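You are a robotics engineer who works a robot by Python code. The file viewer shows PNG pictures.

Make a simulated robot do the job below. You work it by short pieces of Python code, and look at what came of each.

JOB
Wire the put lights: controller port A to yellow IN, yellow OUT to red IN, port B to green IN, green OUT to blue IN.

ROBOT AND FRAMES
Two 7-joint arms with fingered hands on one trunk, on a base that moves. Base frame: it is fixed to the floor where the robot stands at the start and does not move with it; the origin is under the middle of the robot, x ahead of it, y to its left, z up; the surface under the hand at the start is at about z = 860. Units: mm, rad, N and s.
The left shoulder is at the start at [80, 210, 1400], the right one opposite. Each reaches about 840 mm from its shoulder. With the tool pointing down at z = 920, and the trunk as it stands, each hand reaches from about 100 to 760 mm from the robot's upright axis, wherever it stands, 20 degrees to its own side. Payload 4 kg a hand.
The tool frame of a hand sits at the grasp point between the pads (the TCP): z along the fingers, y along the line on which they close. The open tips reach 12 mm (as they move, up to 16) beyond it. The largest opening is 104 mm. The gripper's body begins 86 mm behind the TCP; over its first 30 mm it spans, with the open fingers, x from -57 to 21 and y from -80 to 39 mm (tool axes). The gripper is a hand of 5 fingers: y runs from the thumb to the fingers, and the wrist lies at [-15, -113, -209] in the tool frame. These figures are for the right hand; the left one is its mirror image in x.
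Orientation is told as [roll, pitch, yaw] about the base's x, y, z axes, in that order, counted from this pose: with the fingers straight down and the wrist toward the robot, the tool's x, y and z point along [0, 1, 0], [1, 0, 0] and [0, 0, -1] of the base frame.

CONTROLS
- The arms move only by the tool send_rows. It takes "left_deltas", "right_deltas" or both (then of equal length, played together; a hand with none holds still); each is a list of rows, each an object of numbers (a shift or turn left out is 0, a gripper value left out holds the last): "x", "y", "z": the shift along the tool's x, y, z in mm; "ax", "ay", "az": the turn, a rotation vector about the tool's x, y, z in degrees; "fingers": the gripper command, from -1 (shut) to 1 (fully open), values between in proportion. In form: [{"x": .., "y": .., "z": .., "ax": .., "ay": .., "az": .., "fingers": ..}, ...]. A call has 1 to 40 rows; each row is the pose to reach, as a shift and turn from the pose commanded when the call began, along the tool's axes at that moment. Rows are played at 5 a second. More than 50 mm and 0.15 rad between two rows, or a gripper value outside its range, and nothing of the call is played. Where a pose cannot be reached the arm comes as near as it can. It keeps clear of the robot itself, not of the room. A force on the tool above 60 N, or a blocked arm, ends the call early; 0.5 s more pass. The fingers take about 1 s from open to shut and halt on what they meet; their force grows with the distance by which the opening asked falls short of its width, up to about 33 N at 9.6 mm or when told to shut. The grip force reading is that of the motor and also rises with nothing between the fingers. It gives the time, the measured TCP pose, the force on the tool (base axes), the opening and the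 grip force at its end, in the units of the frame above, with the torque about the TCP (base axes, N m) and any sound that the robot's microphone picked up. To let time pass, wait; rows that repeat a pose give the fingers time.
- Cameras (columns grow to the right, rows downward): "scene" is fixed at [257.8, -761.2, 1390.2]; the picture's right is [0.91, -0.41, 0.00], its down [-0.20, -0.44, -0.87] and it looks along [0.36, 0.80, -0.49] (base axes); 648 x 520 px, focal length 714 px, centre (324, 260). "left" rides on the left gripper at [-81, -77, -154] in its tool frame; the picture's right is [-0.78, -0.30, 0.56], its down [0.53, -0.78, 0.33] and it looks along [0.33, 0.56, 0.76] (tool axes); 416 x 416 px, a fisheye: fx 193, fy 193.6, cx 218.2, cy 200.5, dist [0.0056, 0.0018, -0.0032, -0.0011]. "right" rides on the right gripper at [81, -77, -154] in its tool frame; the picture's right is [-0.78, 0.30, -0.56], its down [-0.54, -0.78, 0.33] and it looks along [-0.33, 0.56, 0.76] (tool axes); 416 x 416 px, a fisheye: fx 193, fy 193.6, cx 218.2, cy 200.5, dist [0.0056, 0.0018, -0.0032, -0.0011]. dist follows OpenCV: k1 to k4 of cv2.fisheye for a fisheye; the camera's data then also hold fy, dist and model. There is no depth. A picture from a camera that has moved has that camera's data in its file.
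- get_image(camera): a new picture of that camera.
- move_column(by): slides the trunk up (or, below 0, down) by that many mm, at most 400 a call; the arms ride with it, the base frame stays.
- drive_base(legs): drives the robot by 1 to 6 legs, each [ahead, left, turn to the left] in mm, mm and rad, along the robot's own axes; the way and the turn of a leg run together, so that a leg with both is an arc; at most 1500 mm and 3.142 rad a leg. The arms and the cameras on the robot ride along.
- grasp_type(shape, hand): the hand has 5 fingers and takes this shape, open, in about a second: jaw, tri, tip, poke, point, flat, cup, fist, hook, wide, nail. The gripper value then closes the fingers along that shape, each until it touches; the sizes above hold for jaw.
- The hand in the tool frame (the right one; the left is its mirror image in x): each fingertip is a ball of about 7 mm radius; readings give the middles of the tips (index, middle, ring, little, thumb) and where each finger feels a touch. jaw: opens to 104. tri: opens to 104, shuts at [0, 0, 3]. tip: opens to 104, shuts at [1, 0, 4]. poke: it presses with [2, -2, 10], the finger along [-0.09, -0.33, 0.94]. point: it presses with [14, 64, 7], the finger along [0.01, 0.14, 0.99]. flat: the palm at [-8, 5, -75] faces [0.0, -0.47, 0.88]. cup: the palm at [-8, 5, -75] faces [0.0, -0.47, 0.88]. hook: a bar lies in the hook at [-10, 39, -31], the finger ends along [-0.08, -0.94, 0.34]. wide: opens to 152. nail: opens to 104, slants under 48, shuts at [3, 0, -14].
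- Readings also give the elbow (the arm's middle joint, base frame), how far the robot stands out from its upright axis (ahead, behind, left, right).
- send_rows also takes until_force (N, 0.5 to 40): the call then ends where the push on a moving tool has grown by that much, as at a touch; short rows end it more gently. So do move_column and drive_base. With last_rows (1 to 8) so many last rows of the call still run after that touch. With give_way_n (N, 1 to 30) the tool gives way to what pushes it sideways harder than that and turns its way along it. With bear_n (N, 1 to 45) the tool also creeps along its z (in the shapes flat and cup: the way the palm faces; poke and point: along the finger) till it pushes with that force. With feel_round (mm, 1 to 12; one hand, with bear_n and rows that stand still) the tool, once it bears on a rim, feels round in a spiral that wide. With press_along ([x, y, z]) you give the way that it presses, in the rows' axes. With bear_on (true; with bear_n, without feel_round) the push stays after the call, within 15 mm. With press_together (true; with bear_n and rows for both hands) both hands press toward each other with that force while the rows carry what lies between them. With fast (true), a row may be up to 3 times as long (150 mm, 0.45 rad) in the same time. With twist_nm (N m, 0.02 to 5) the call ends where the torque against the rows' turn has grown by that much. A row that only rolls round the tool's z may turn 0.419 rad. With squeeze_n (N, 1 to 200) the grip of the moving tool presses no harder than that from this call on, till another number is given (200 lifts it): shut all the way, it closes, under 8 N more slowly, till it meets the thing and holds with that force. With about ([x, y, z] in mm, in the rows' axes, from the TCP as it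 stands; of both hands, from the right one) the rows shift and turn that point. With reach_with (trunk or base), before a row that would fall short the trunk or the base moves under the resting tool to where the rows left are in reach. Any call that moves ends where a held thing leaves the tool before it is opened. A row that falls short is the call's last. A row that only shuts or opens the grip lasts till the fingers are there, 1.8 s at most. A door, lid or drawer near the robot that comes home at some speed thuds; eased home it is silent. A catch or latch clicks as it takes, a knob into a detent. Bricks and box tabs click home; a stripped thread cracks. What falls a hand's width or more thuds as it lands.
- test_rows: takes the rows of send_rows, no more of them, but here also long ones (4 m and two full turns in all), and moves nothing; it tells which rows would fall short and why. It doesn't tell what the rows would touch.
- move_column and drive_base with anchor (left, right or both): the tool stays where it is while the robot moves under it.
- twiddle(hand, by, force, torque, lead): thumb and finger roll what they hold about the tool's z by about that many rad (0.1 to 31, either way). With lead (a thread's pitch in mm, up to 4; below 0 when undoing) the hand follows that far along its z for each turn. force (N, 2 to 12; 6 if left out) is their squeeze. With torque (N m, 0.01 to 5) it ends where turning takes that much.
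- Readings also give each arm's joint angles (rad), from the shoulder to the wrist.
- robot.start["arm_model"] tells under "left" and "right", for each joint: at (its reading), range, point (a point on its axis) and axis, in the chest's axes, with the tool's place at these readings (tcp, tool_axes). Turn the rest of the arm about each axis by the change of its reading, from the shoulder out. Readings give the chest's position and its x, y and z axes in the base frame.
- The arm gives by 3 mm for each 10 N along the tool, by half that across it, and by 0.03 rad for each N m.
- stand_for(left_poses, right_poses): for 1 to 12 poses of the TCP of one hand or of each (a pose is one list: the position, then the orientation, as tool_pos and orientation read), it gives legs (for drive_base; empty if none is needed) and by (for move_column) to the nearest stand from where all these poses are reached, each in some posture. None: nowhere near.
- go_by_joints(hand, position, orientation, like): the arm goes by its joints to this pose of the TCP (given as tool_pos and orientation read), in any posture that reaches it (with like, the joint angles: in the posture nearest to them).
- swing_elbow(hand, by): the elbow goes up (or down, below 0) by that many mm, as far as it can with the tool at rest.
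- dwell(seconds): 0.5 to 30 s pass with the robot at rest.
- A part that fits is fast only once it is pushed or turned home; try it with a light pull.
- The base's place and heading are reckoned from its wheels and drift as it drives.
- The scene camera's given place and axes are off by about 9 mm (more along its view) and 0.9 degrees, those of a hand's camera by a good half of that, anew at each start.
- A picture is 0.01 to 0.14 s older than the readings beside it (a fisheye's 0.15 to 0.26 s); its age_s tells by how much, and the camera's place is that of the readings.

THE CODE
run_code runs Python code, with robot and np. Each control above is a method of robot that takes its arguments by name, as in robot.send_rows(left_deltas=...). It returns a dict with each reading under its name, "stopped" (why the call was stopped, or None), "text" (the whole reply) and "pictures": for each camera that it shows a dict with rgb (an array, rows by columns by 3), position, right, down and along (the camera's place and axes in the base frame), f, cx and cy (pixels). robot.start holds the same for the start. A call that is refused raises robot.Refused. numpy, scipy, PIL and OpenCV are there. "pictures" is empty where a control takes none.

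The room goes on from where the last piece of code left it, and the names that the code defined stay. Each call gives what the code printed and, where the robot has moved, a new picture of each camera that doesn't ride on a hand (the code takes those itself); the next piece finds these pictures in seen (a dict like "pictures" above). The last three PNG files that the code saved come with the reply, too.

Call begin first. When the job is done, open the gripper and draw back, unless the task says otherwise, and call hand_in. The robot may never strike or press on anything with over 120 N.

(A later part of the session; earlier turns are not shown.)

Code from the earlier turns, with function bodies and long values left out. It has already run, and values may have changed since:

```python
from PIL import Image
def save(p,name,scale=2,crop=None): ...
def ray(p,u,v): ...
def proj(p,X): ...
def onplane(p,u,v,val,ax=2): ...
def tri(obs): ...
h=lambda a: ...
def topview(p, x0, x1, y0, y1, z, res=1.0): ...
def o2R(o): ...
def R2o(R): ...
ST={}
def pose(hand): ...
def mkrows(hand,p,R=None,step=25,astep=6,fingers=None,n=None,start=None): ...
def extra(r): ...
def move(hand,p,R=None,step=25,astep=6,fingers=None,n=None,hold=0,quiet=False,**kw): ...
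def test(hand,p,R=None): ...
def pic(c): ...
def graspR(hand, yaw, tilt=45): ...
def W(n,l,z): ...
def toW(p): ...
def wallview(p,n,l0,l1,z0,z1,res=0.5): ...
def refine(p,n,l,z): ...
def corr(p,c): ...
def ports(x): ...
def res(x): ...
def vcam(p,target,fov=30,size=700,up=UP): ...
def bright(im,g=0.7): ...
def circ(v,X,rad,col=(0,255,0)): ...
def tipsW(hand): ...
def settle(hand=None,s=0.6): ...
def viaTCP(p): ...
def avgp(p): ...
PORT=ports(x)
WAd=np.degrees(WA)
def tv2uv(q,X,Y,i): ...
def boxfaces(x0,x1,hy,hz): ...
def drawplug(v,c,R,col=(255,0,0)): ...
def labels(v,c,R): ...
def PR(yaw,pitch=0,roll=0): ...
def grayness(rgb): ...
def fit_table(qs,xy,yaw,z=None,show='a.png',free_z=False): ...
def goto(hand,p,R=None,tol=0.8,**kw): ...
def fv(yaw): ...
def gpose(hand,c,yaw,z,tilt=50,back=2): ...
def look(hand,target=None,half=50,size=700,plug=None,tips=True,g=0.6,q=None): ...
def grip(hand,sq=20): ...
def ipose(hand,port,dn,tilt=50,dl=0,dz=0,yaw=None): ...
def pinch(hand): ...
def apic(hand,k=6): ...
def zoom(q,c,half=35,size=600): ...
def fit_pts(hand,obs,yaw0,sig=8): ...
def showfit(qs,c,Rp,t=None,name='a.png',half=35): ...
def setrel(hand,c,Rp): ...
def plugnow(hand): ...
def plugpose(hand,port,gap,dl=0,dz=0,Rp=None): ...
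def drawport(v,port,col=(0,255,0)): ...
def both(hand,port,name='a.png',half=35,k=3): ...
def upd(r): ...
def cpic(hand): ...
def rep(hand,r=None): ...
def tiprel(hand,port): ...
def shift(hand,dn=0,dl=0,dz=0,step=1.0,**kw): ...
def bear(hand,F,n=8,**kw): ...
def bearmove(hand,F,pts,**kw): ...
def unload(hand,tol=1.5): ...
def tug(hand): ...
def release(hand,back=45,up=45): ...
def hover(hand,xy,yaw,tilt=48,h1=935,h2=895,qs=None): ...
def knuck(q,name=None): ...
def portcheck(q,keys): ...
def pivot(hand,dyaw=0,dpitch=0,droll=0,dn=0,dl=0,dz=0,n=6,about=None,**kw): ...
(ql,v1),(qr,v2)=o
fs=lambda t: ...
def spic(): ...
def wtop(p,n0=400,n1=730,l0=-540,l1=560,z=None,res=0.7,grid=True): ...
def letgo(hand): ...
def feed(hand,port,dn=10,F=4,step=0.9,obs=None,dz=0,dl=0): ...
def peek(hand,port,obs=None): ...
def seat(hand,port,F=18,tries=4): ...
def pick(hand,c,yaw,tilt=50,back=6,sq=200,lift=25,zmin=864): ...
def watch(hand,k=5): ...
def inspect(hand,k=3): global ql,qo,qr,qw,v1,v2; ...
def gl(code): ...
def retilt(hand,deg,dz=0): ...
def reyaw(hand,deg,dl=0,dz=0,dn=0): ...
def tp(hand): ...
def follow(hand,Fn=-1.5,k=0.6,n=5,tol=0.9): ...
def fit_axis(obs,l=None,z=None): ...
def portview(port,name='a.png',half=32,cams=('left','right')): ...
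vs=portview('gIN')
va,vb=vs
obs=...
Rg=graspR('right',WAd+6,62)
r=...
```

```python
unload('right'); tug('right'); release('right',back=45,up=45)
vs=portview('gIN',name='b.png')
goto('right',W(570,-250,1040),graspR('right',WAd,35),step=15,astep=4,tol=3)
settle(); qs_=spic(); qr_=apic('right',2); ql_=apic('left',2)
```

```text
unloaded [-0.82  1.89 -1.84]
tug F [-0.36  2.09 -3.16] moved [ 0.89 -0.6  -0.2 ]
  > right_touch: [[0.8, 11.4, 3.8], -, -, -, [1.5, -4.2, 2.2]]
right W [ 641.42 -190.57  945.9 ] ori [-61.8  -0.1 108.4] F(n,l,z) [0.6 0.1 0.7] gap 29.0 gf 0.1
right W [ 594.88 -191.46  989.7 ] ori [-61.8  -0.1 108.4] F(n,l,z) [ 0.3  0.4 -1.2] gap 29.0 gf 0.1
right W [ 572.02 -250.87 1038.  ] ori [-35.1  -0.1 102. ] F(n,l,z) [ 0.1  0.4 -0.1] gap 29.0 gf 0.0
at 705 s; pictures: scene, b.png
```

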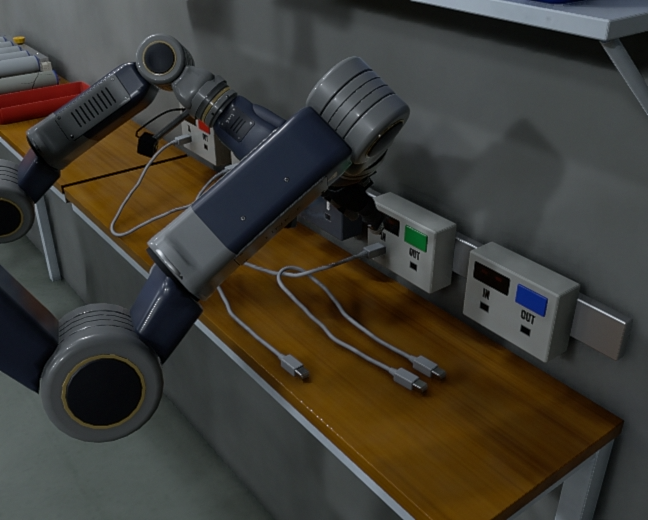

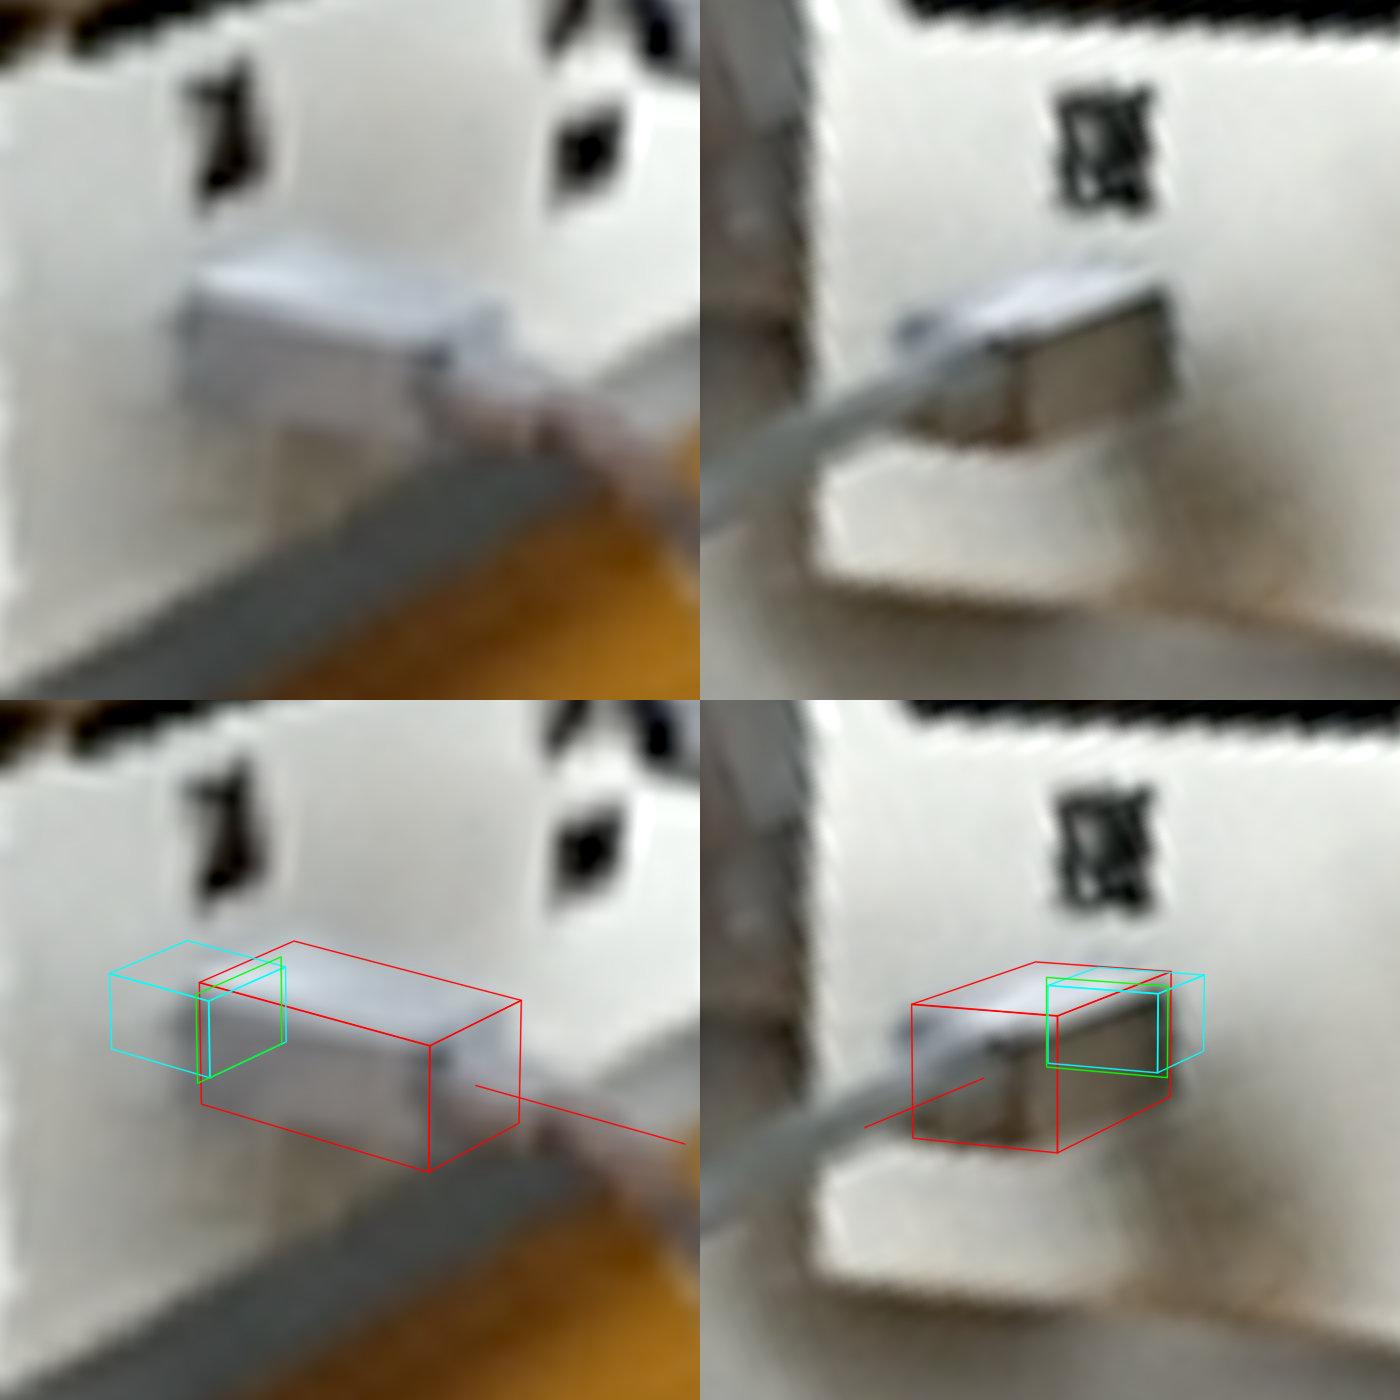

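```python
ims=[wtop(q,400,700,-450,100,res=0.55) for q in (qs_,qr_,ql_)]
Image.fromarray(np.vstack(ims)).save('a.png')
save(qr_,'cam.png',2)
```

```text
Traceback (most recent call last):
  File "code140", line 3, in <module>
    save(qr_,'cam.png',2)
    ~~~~^^^^^^^^^^^^^^^^^
  File "code1", line 8, in save
    im=Image.fromarray(p['rgb'])
TypeError: Cannot handle this data type: (1, 1, 3), <f4
at 705 s; pictures: a.png
```

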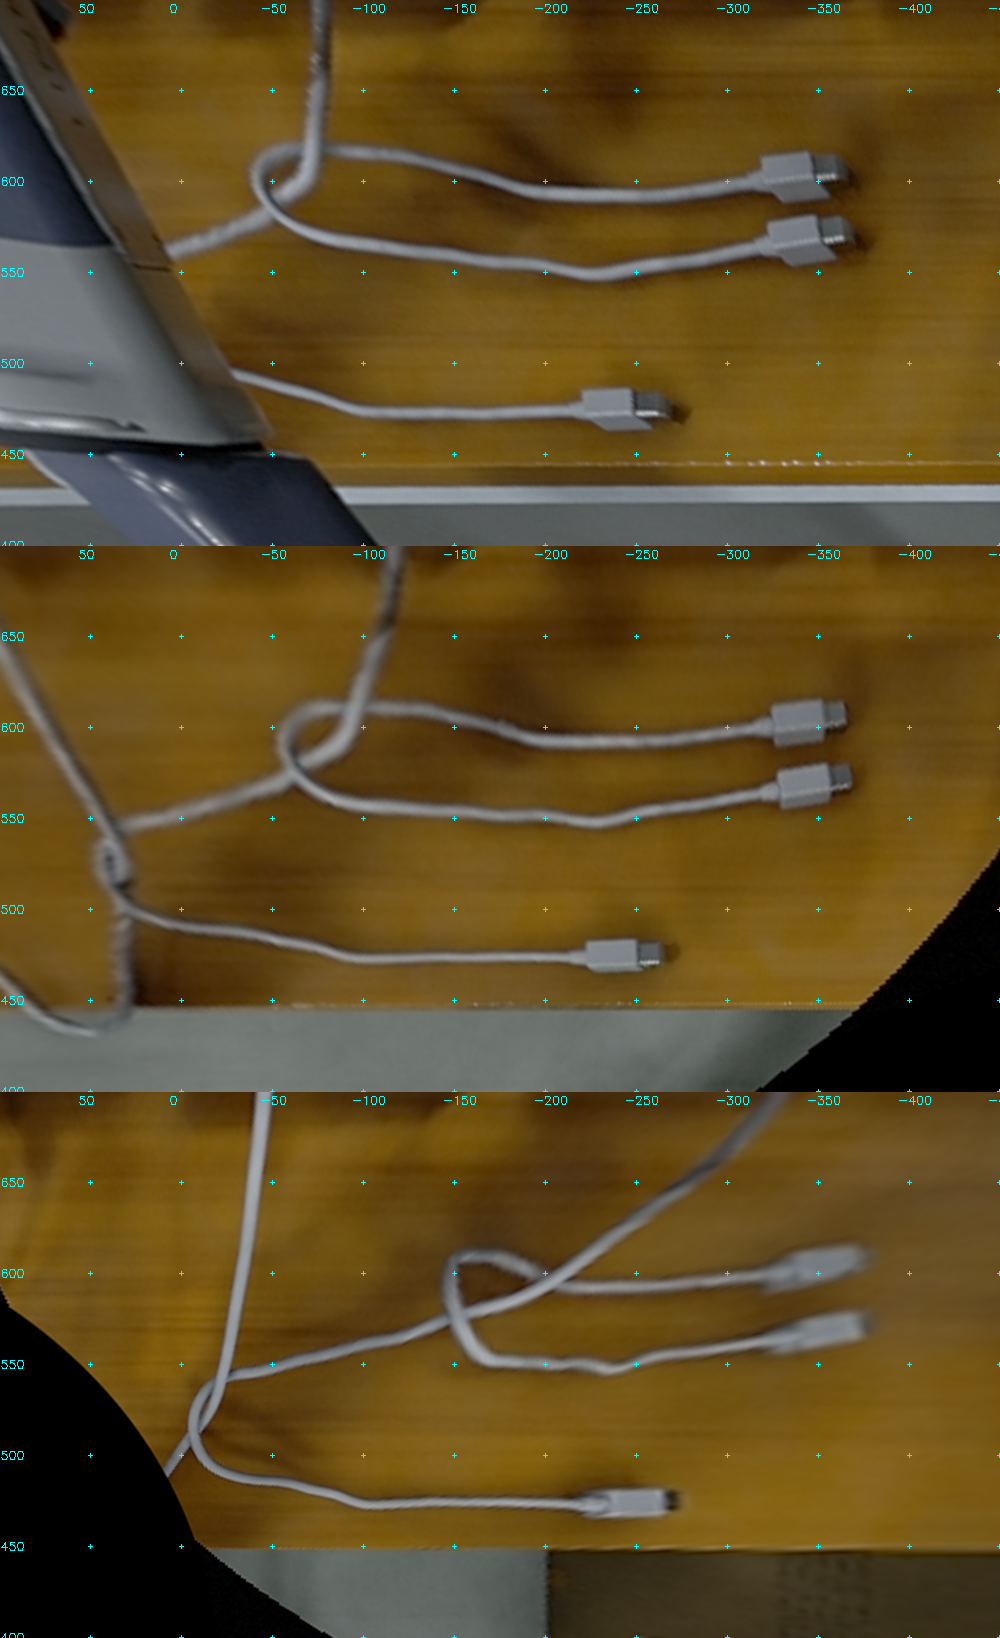

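```python
shift('left',dn=-25,dz=15,step=15,quiet=True)
goto('left',W(590,55,1020),graspR('left',WAd-12,45),step=20,tol=3)
c7=W(475,-237,866); y7=WAd-90
for tl in (45,52):
    pg,Rg=gpose('right',c7,y7,935,tl); print(tl,test('right',pg,Rg))
    pg,Rg=gpose('right',c7,y7,864,tl); print(tl,test('right',pg,Rg)); print(toW(pg+Rg@np.array([81,-77,-154.])),toW(pg+Rg@np.array([-15,-113,-209.])))
print(ST['right_joints'] if 'right_joints' in ST else list(ST))
```

```text
left W [ 590.81   54.86 1018.9 ] ori [ 45.1   0.1 -89.9] F(n,l,z) [-0.6 -0.2  0.2] gap 14.0 gf 0.1
45 every row is in reach
right fingertips at the last pose, as now bent (base frame): [[535.0, -124.0, 936.0], [504.0, -99.0, 979.0], [502.0, -106.0, 995.0], [501.0, -110.0, 1009.0], [492.0, -132.0, 937.0]]
45 every row is in reach
right fingertips at the last pose, as now bent (base frame): [[535.0, -124.0, 865.0], [503.0, -99.0, 908.0], [502.0, -106.0, 924.0], [501.0, -110.0, 938.0], [492.0, -132.0, 866.0]]
[398.   -66.21 918.24] [ 362.    -95.2  1025.01]
52 every row is in reach
right fingertips at the last pose, as now bent (base frame): [[535.0, -124.0, 936.0], [503.0, -94.0, 975.0], [501.0, -99.0, 992.0], [499.0, -102.0, 1006.0], [492.0, -132.0, 936.0]]
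52 every row is in reach
right fingertips at the last pose, as now bent (base frame): [[535.0, -124.0, 865.0], [502.0, -95.0, 904.0], [500.0, -99.0, 921.0], [499.0, -102.0, 935.0], [492.0, -132.0, 865.0]]
[398.   -60.86 897.26] [ 362.    -76.63 1006.77]
['stopped', 'text', 't', 'left_tool_pos', 'left_orientation', 'left_ft_force', 'left_ft_torque', 'left_finger_gap', 'left_finger_force', 'left_shape', 'left_fingertips', 'left_joint angles', 'left_elbow', 'right_tool_pos', 'right_orientation', 'right_ft_force', 'right_ft_torque', 'right_finger_gap', 'right_finger_force', 'right_shape', 'right_fingertips', 'right_joint angles', 'right_elbow', 'trunk travel left (down, up)', 'robot x, y, heading', 'stands out', 'chest position', 'chest axes', "right joints allow a turn about the tool's z of", "left joints allow a turn about the tool's z of", 'left_mean force', 'right_mean force', 'left_touch', 'stopped in row 10 (left hand)', 'stopped in row 12 (left hand)', 'stopped in row 17 (left hand)', 'heard', 'stopped in row 11 (left hand)', 'stopped in row 7 (left hand)', 'stopped in row 4 (left hand)', 'stopped in row 9 (left hand)', 'stopped in row 8 (left hand)', 'the left tool went since the first touch', 'stopped in row 3 (left hand)', 'stopped in row 5 (left hand)', 'stopped in row 6 (left hand)', 'right_touch', 'stopped in row 7 (right hand)', 'stopped in row 2 (right hand)', 'stopped in row 4 (right hand)']
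at 707 s; pictures: scene
```

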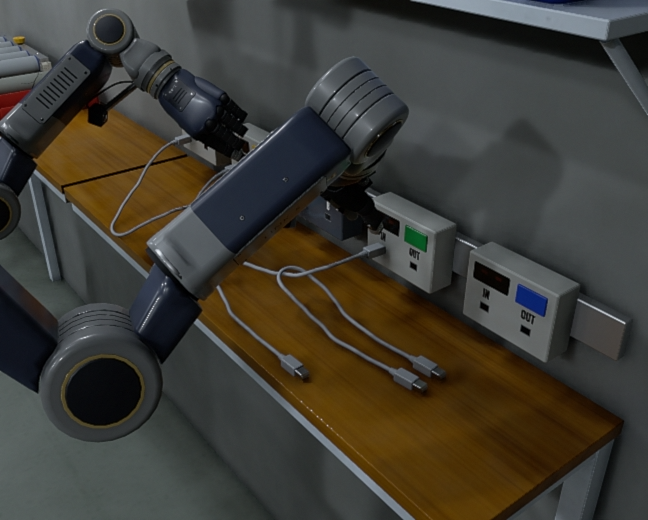

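```python
pg,Rg=gpose('right',c7,y7,1000,48); goto('right',pg,Rg,step=15,astep=4,tol=3,fingers=-0.5)
c7,y7=hover('right',c7[:2],y7,tilt=52)
```

```text
right W [ 474.63 -230.95 1004.4 ] ori [-48.    0.1  12.3] F(n,l,z) [-0.3  0.1  0. ] gap 26.2 gf 0.1
right W [ 474.86 -233.66  936.9 ] ori [-52.1   0.   12.1] F(n,l,z) [ 0.6  0.2 -0.2] gap 26.2 gf 0.1
fit1 [ 515.91 -135.86  866.3 ] -77.31796874741494
right W [ 475.76 -238.05  896.8 ] ori [-52.1   0.3  12.6] F(n,l,z) [-0.8 -0.  -1.2] gap 26.2 gf 0.1
fit2 [ 515.65 -135.18  866.3 ] -77.48177142681718 [ 475.47 -241.04  866.3 ]
at 718 s; pictures: scene, a.png, cam.png
```

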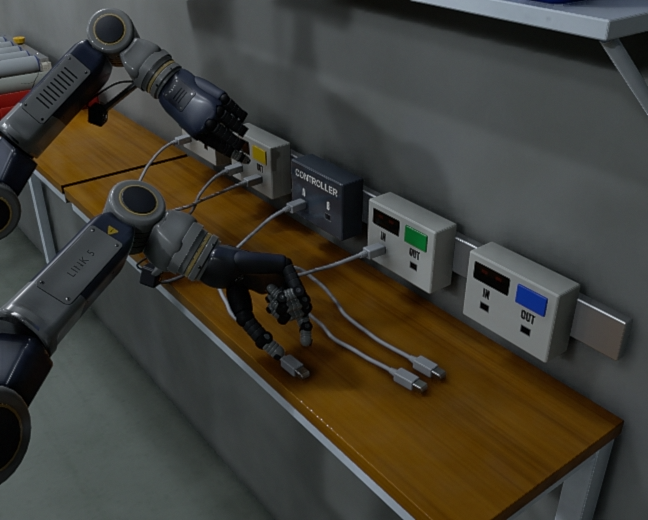

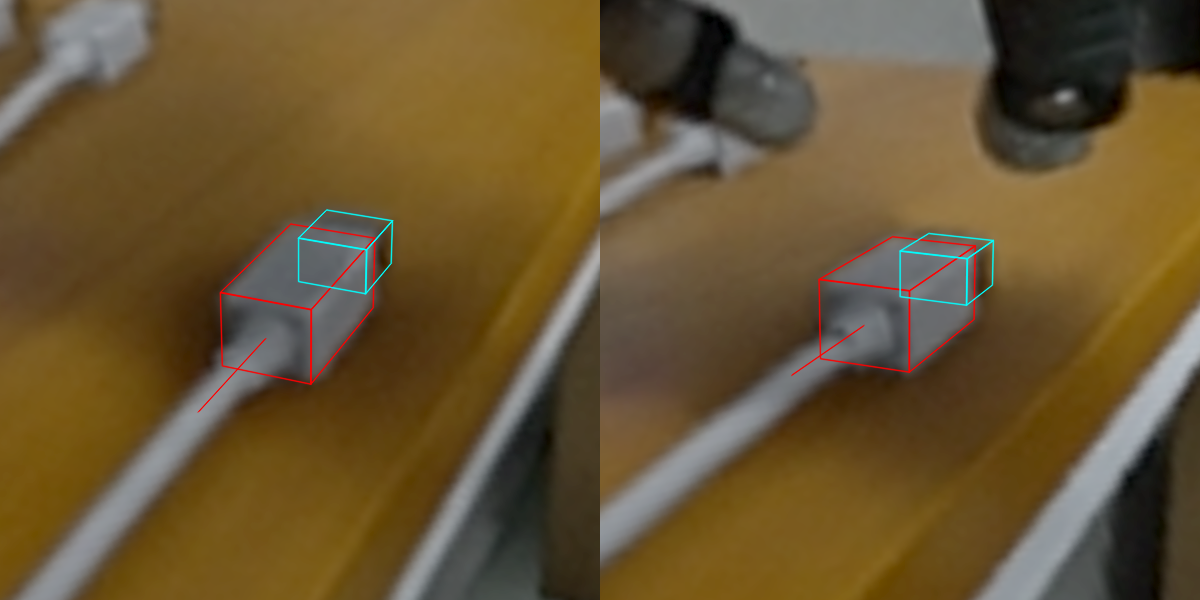

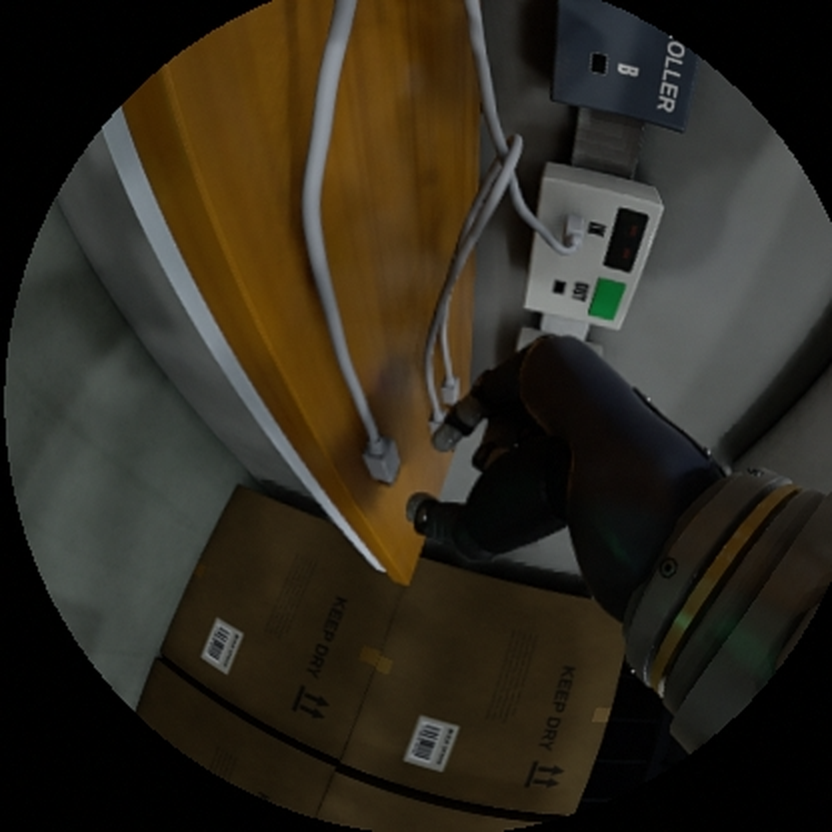

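```python
ok=pick('right',c7,y7,tilt=52,back=7,sq=200,lift=25); print(ok); tp('right')
```

```text
right W [ 474.24 -231.79  870.4 ] ori [-51.9   0.1  12.7] F(n,l,z) [0.5 0.3 0.1] gap 26.5 gf 0.1
  > stopped in row 11 (right hand): the force on the tool changed by as much as was asked; the commanded pose now lies on the row's line, as far along as the tool got
pinch in plug [-6.72 -1.24  2.19]
right W [ 474.36 -231.71  870.7 ] ori [-51.9  -0.1  12.7] F(n,l,z) [ 0.5 -0.4  0.2] gap 11.4 gf 4.1
right W [ 474.52 -231.44  870.6 ] ori [-51.9  -0.1  12.7] F(n,l,z) [-1.4 -0.8  3. ] gap 8.7 gf 19.8
  > right_touch: [[0.4, 7.8, 4.8], -, -, -, [-0.9, -6.5, 3.2]]
[[0.8, 11.1, 3.5], [-9.1, -2.4, -58.2], [-24.6, -5.2, -63.2], [-35.8, -5.9, -69.2], [-1.1, -11.7, 2.6]]
right W [ 474.28 -230.67  895.  ] ori [-51.8   0.1  12.6] F(n,l,z) [ 0.4 -0.3 -1.2] gap 9.3 gf 14.7
  > right_touch: [[0.2, 7.2, 4.0], -, -, -, [0.6, -7.5, 3.0]]
True
tips [array([ 486.1, -232.5,  892.2]), array([ 462.4, -232. ,  892. ])] [0.8, 11.1, 3.5] [1.4, -12.6, 3.1]
at 725 s; pictures: scene, b.png
```

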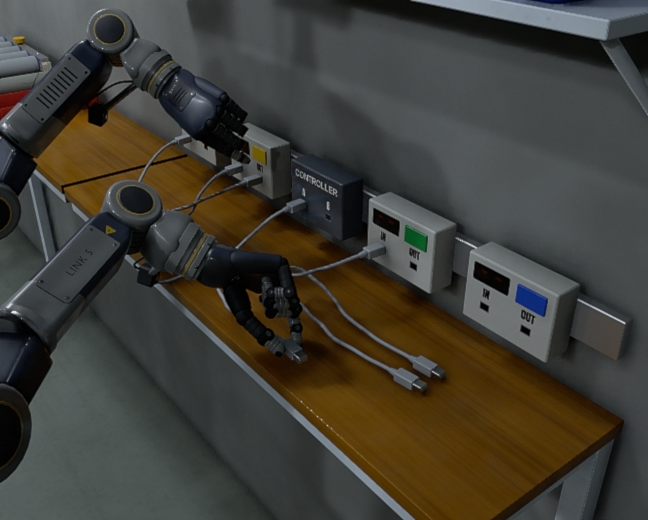

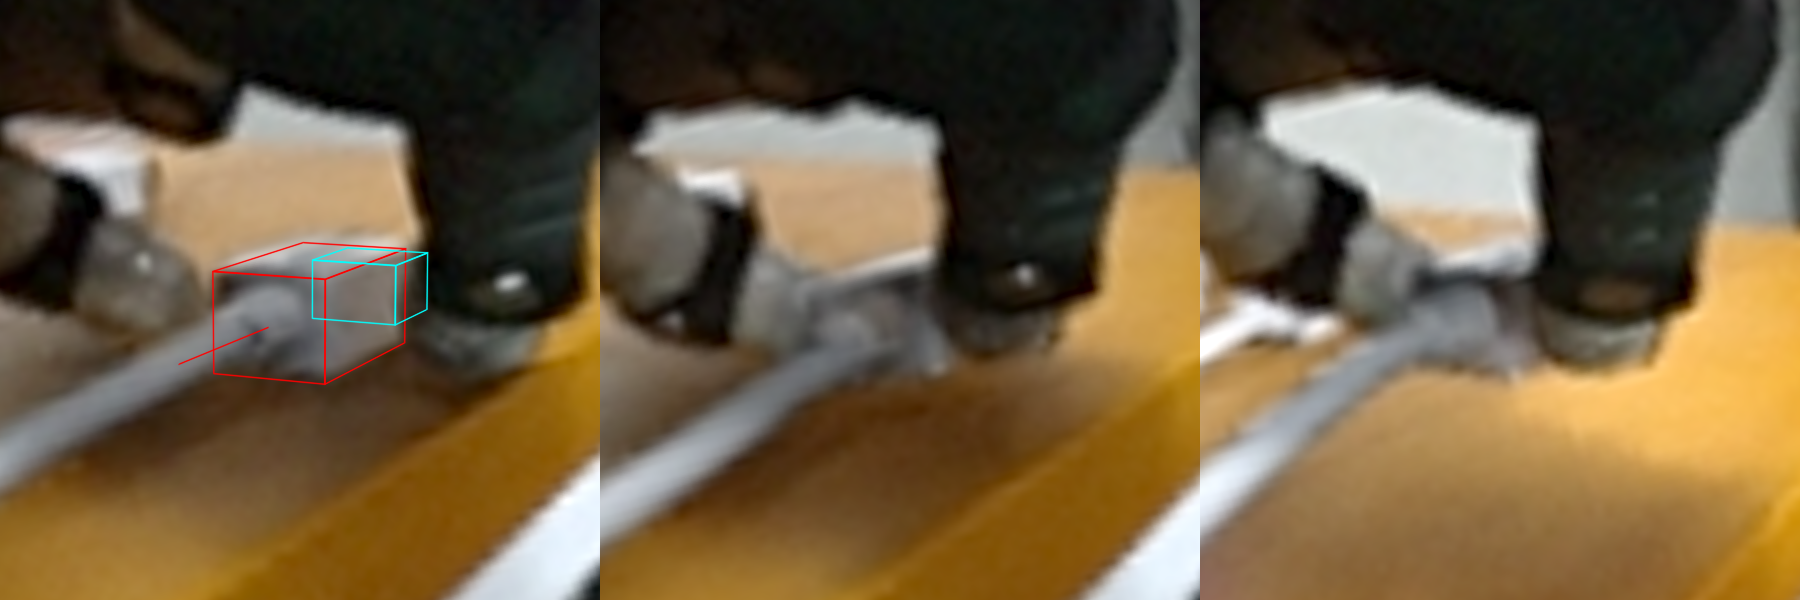

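```python
move('right',W(495,-190,955),graspR('right',WAd-70,52),step=8,astep=3,hold=1)
move('right',W(545,-110,965),graspR('right',WAd-25,52),step=8,astep=3,hold=1)
goto('right',W(595,-67.5,948),graspR('right',WAd+2,52),step=8,astep=3)
goto('left',W(612,50,1005),graspR('left',WAd-12,45),step=10,tol=3)
settle(); inspect('right')
```

```text
right W [ 495.3  -190.71  954.1 ] ori [-52.3  -0.1  32.3] F(n,l,z) [-0.6 -1.2 -0.6] gap 9.8 gf 14.8
  > right_touch: [[0.9, 7.5, 4.3], -, -, -, [0.8, -8.7, 2.4]]
right W [ 543.71 -112.47  966.9 ] ori [-51.8  -0.2  77.2] F(n,l,z) [ 0.1 -0.3 -0.1] gap 9.0 gf 14.8
  > right_touch: [[0.8, 6.5, 3.9], -, -, -, [0.2, -8.3, 2.3]]
right W [594.75 -67.53 948.2 ] ori [-51.8  -0.3 104. ] F(n,l,z) [-0.4 -0.2 -0.3] gap 9.7 gf 14.3
left W [ 612.02   50.28 1004.4 ] ori [ 45.1   0.1 -89.9] F(n,l,z) [ 0.3  0.3 -1. ] gap 14.0 gf 0.0
right W [595.34 -67.65 948.33] ori [-51.8  -0.3 104.1] F(n,l,z) [-0.4 -0.  -1.4] gap 10.0 gf 14.4
[0.8, 11.1, 3.5] [1.2, -13.5, 2.8]
at 736 s; pictures: scene, a.png
```

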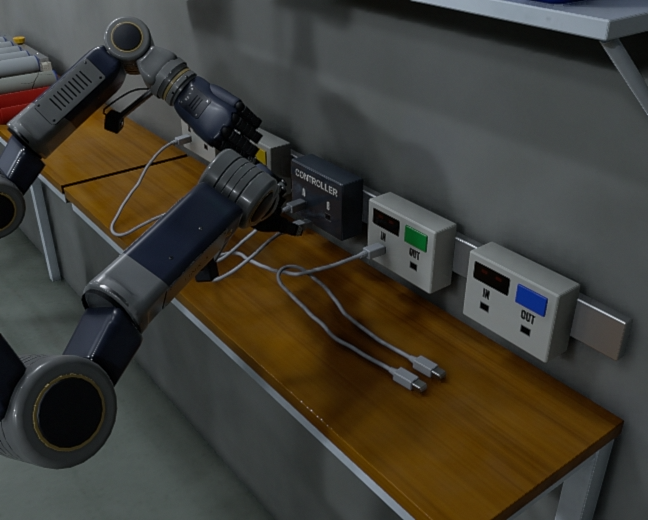

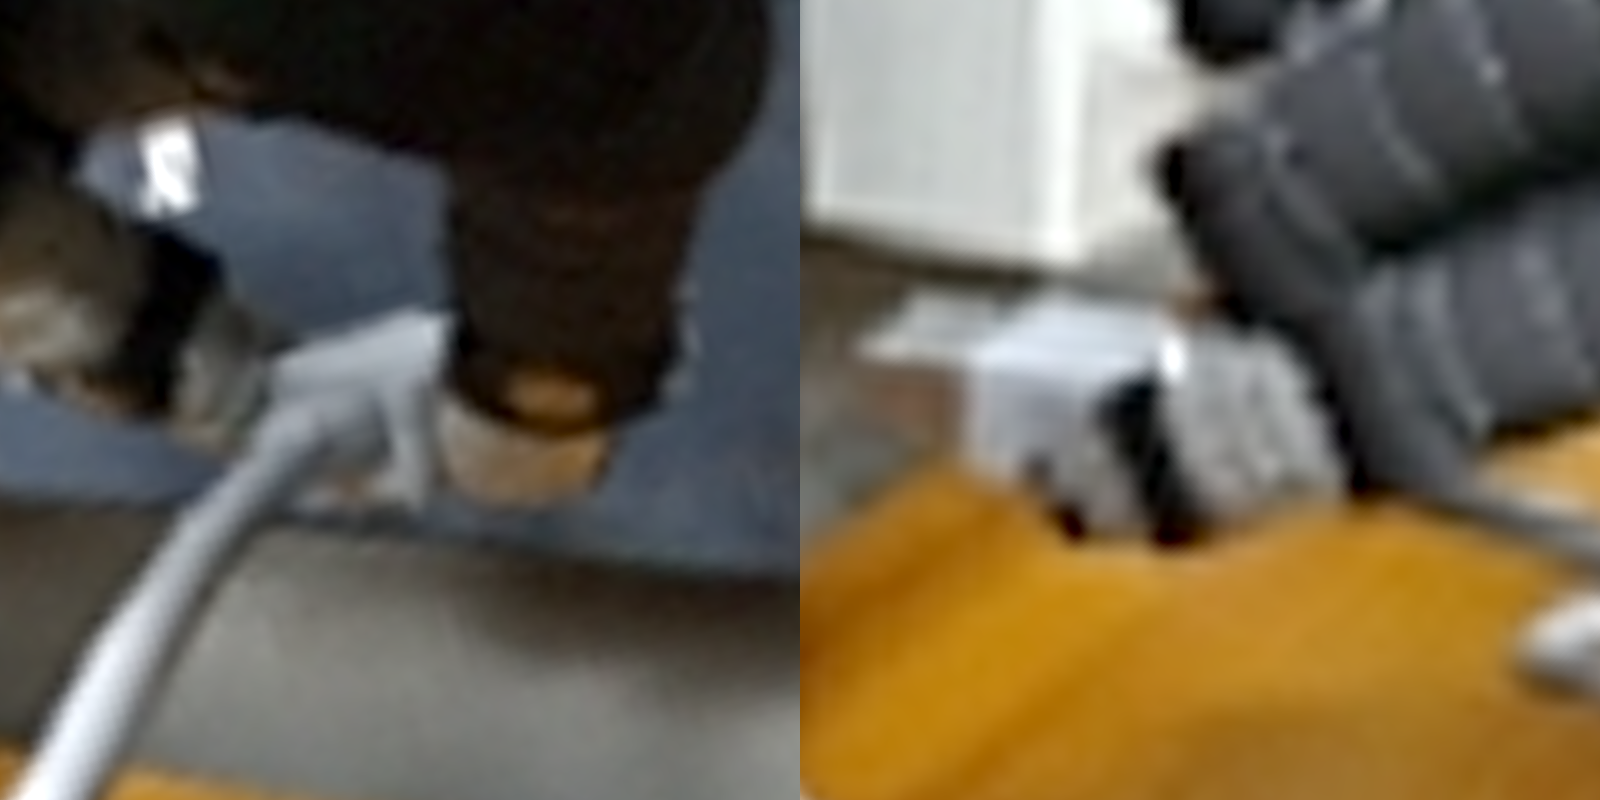

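```python
obs=[(v1,'rtl',(268,368)),(v1,'rtr',(412,375)),(v1,'rbr',(425,510)),(v1,'rbl',(280,500)),(v1,'ftl',(385,312)),
     (v2,'ttl',(60,352)),(v2,'ttr',(120,295)),(v2,'tbl',(62,425)),(v2,'ftl',(168,358)),(v2,'fbl',(168,472)),(v2,'ftr',(245,292))]
c,Rp,t=fit_pts('right',obs,WAd); showfit([qo,qw],c,Rp,t); setrel('right',c,Rp); print(tiprel('right','B'))
v=zoom(qw,PORT['B'],30,600); w=v['rgb'].copy(); drawport(v,'B'); Image.fromarray(np.hstack([w,v['rgb']])).save('b.png')
```

```text
c [601.33 -67.83 944.26] ypr [14.82  2.5  -3.08] pinch in plug [-4.07 -0.84  1.47] shifts [-0.2   0.37  0.03  0.76  1.31 -0.54] cost 3.60062680598314
res [-2. -1.  7. -6.  3. -0. -3.  4.  1.  3. -1. -6.  2.  4. -0. -8.  0. -2.  2.  6. -0.  3.]
[-35.3    0.81   1.91]
at 736 s; pictures: a.png, b.png
```

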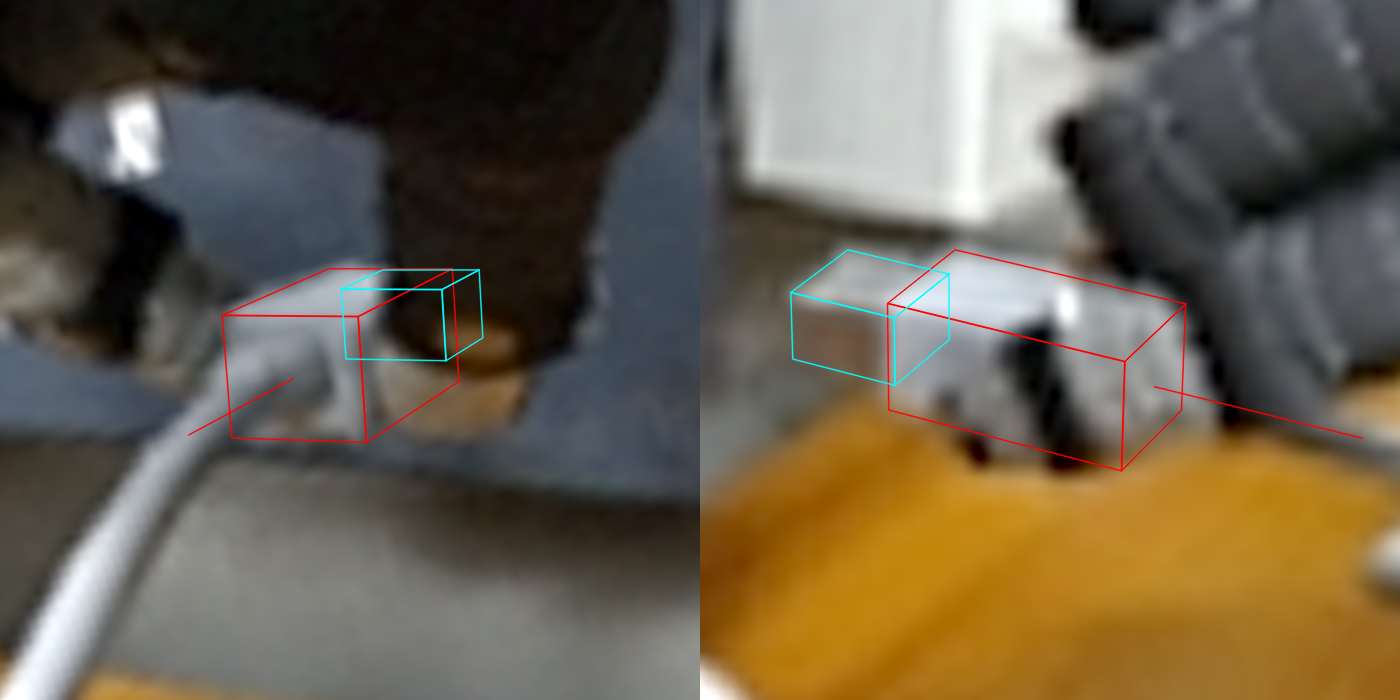

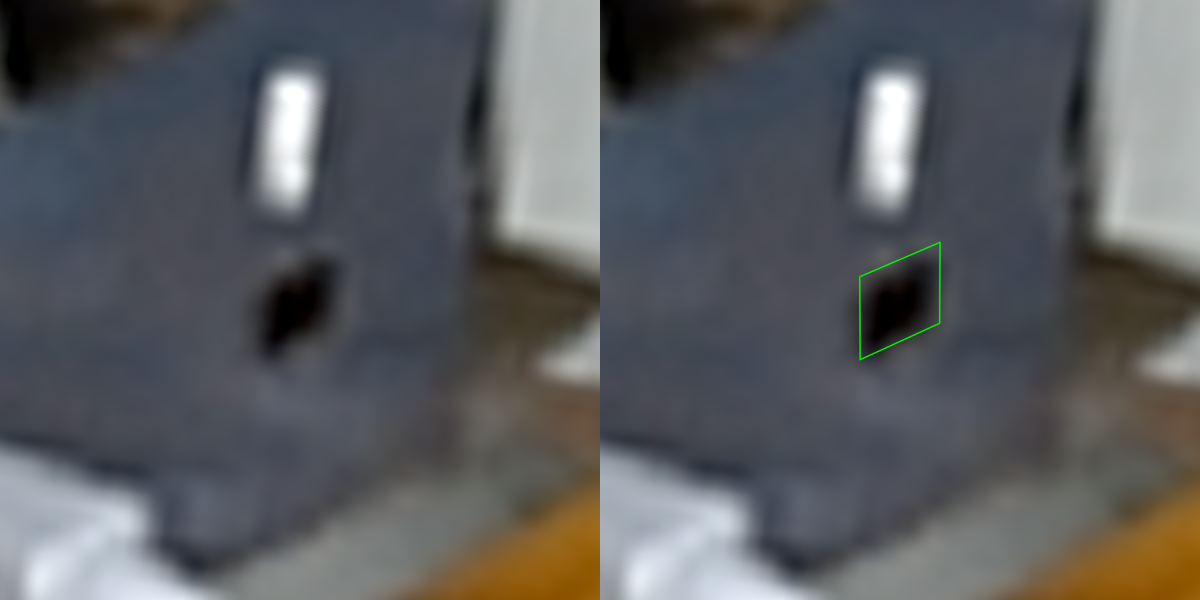

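```python
goto('right',*plugpose('right','B',7,dz=-0.6),step=4,astep=2)
o=both('right','B'); tp('right')
```

```text
right W [624.94 -68.94 948.2 ] ori [-49.1  -3.4 101.4] F(n,l,z) [0.2 0.1 0.1] gap 9.9 gf 14.8
tip rel port (n,l,z) [-5.94 -1.55  0.22]
tips [array([627.2, -56.9, 946. ]), array([626.1, -81.4, 944.7])] [0.8, 11.1, 3.5] [1.2, -13.5, 2.8]
at 740 s; pictures: scene, a.png
```

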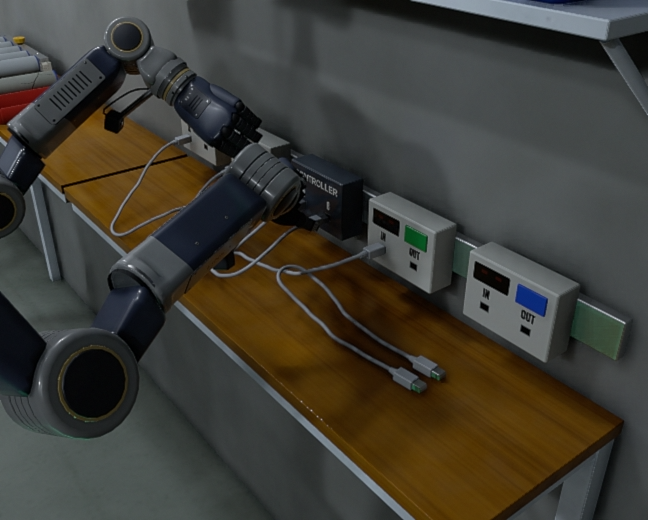

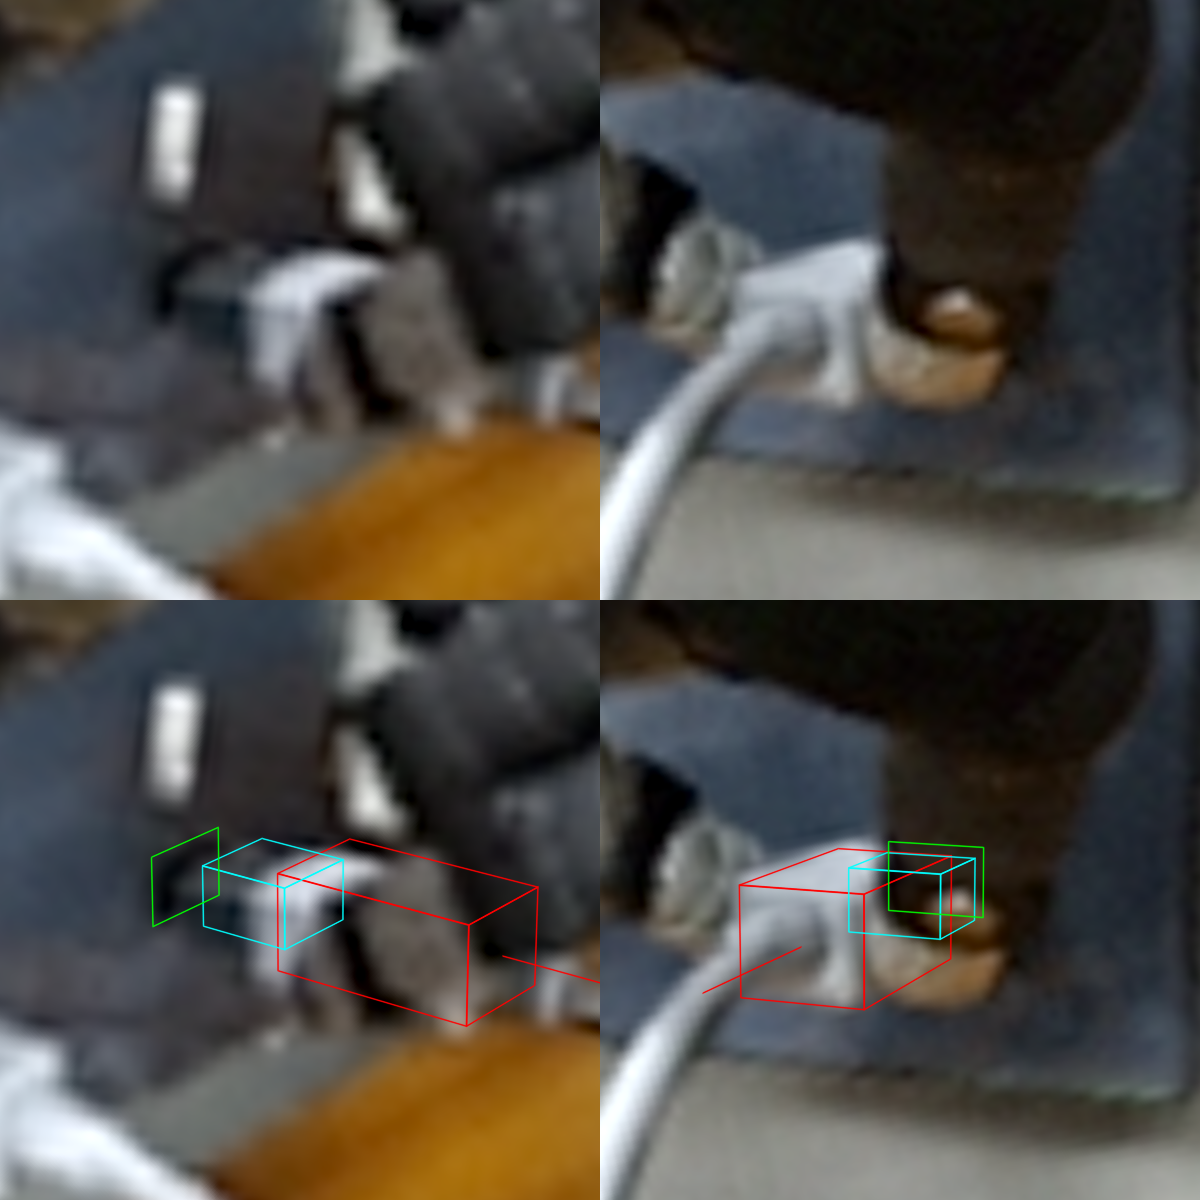

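```python
inspect('right',k=4)
```

```text
right W [624.96 -68.1  948.27] ori [-49.1  -3.4 101.4] F(n,l,z) [-0.5  0.  -0.1] gap 9.9 gf 14.8
[0.8, 11.1, 3.5] [1.2, -13.5, 2.8]
at 740 s; pictures: a.png
```

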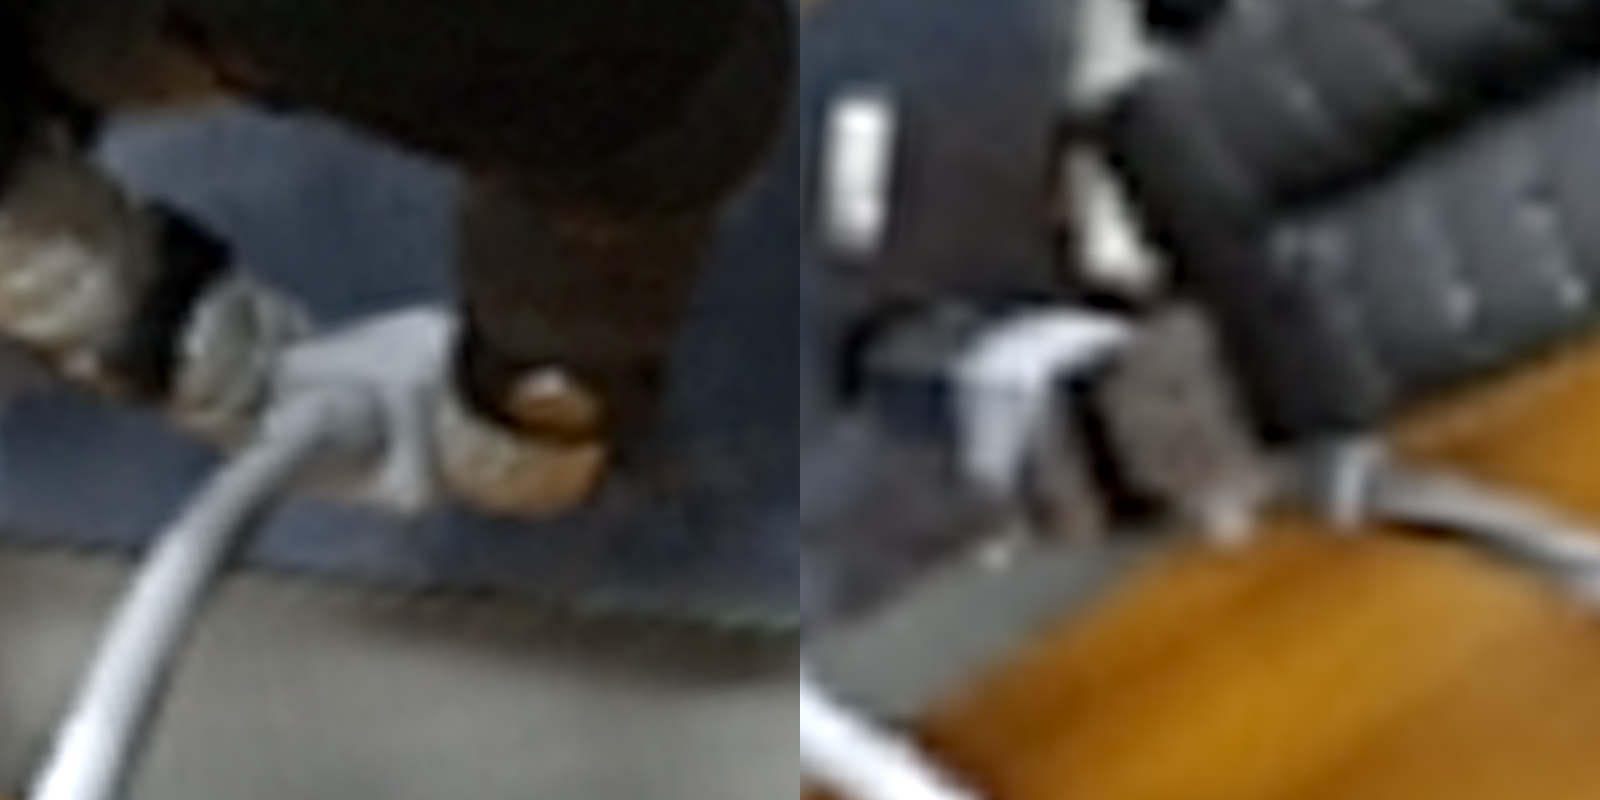

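```python
obs=[(v1,'rtl',(272,368)),(v1,'rtr',(415,378)),(v1,'rbr',(422,512)),(v1,'rbl',(278,500)),(v1,'ftl',(390,308)),
     (v2,'ttl',(62,358)),(v2,'ttr',(128,312)),(v2,'ftl',(155,372)),(v2,'fbl',(162,485)),(v2,'ftr',(235,312)),(v2,'rbl',(420,548)),(v2,'boot',(575,480))]
c,Rp,t=fit_pts('right',obs,WAd); showfit([qo,qw],c,Rp,t); setrel('right',c,Rp); print(tiprel('right','B'))
```

```text
c [630.84 -68.   943.64] ypr [15.42  0.23 -1.03] pinch in plug [-4.22 -0.95  1.74] shifts [-0.15  0.32  0.06  0.44  2.39 -0.79] cost 7.975535699611974
res [ -1.  -3.  12.  -6.   7.   1.  -3.   2. -11.  10.  -3.  -3.   1.   4.   5. -10.   3.   2.  12.  -2.  -2.   2. -13.   1.]
[-5.78  0.91  0.3 ]
at 740 s; pictures: a.png
```

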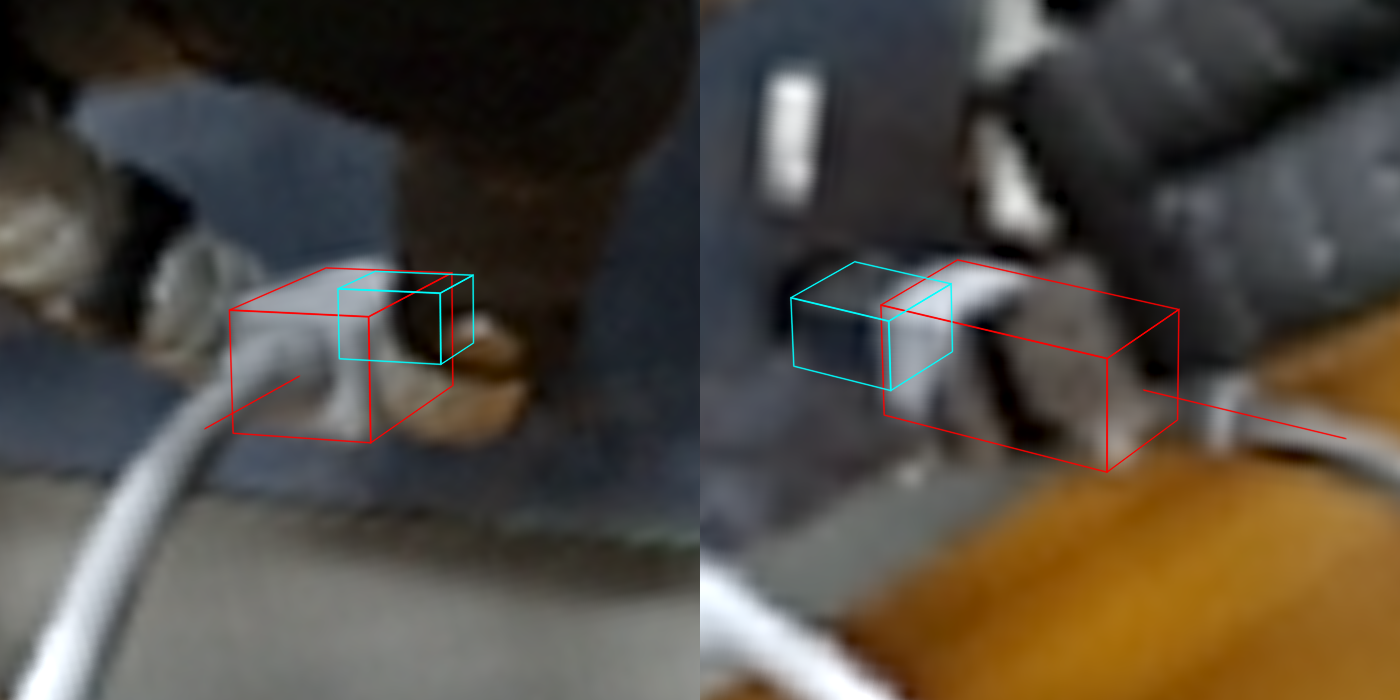

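```python
shift('right',dl=-1.2,dz=-0.6,step=0.5,hold=2); print(tiprel('right','B'))
feed('right','B',dn=12,F=3.0,step=0.7)
```

```text
right W [625.22 -67.16 946.  ] ori [-49.1  -3.4 101.4] F(n,l,z) [-0.1 -0.1 -0.3] gap 6.9 gf 14.7
  > right_touch: [[3.9, 6.4, 3.8], -, -, -, [-2.7, -6.7, 2.4]]
[-5.52  1.86 -1.97]
[-5.52  1.86 -1.97] [5.5, 9.8, 3.1] [-7.0, -9.7, 2.3]
right W [626.   -69.68 945.6 ] ori [-49.1  -3.4 101.4] F(n,l,z) [ 0.6 -0.2  0.3] gap 2.9 gf 20.1
  > right_touch: [[-0.2, 2.0, 0.2], -, -, -, [-13.0, -5.8, -2.8]]
  > stopped in row 6 (right hand): the force on the tool changed by as much as was asked; the commanded pose now lies on the row's line, as far along as the tool got
[-4.73 -0.66 -2.37] [4.7, 0.2, 1.5] [-18.1, -5.9, -2.4]
at 743 s; pictures: scene, a.png
```

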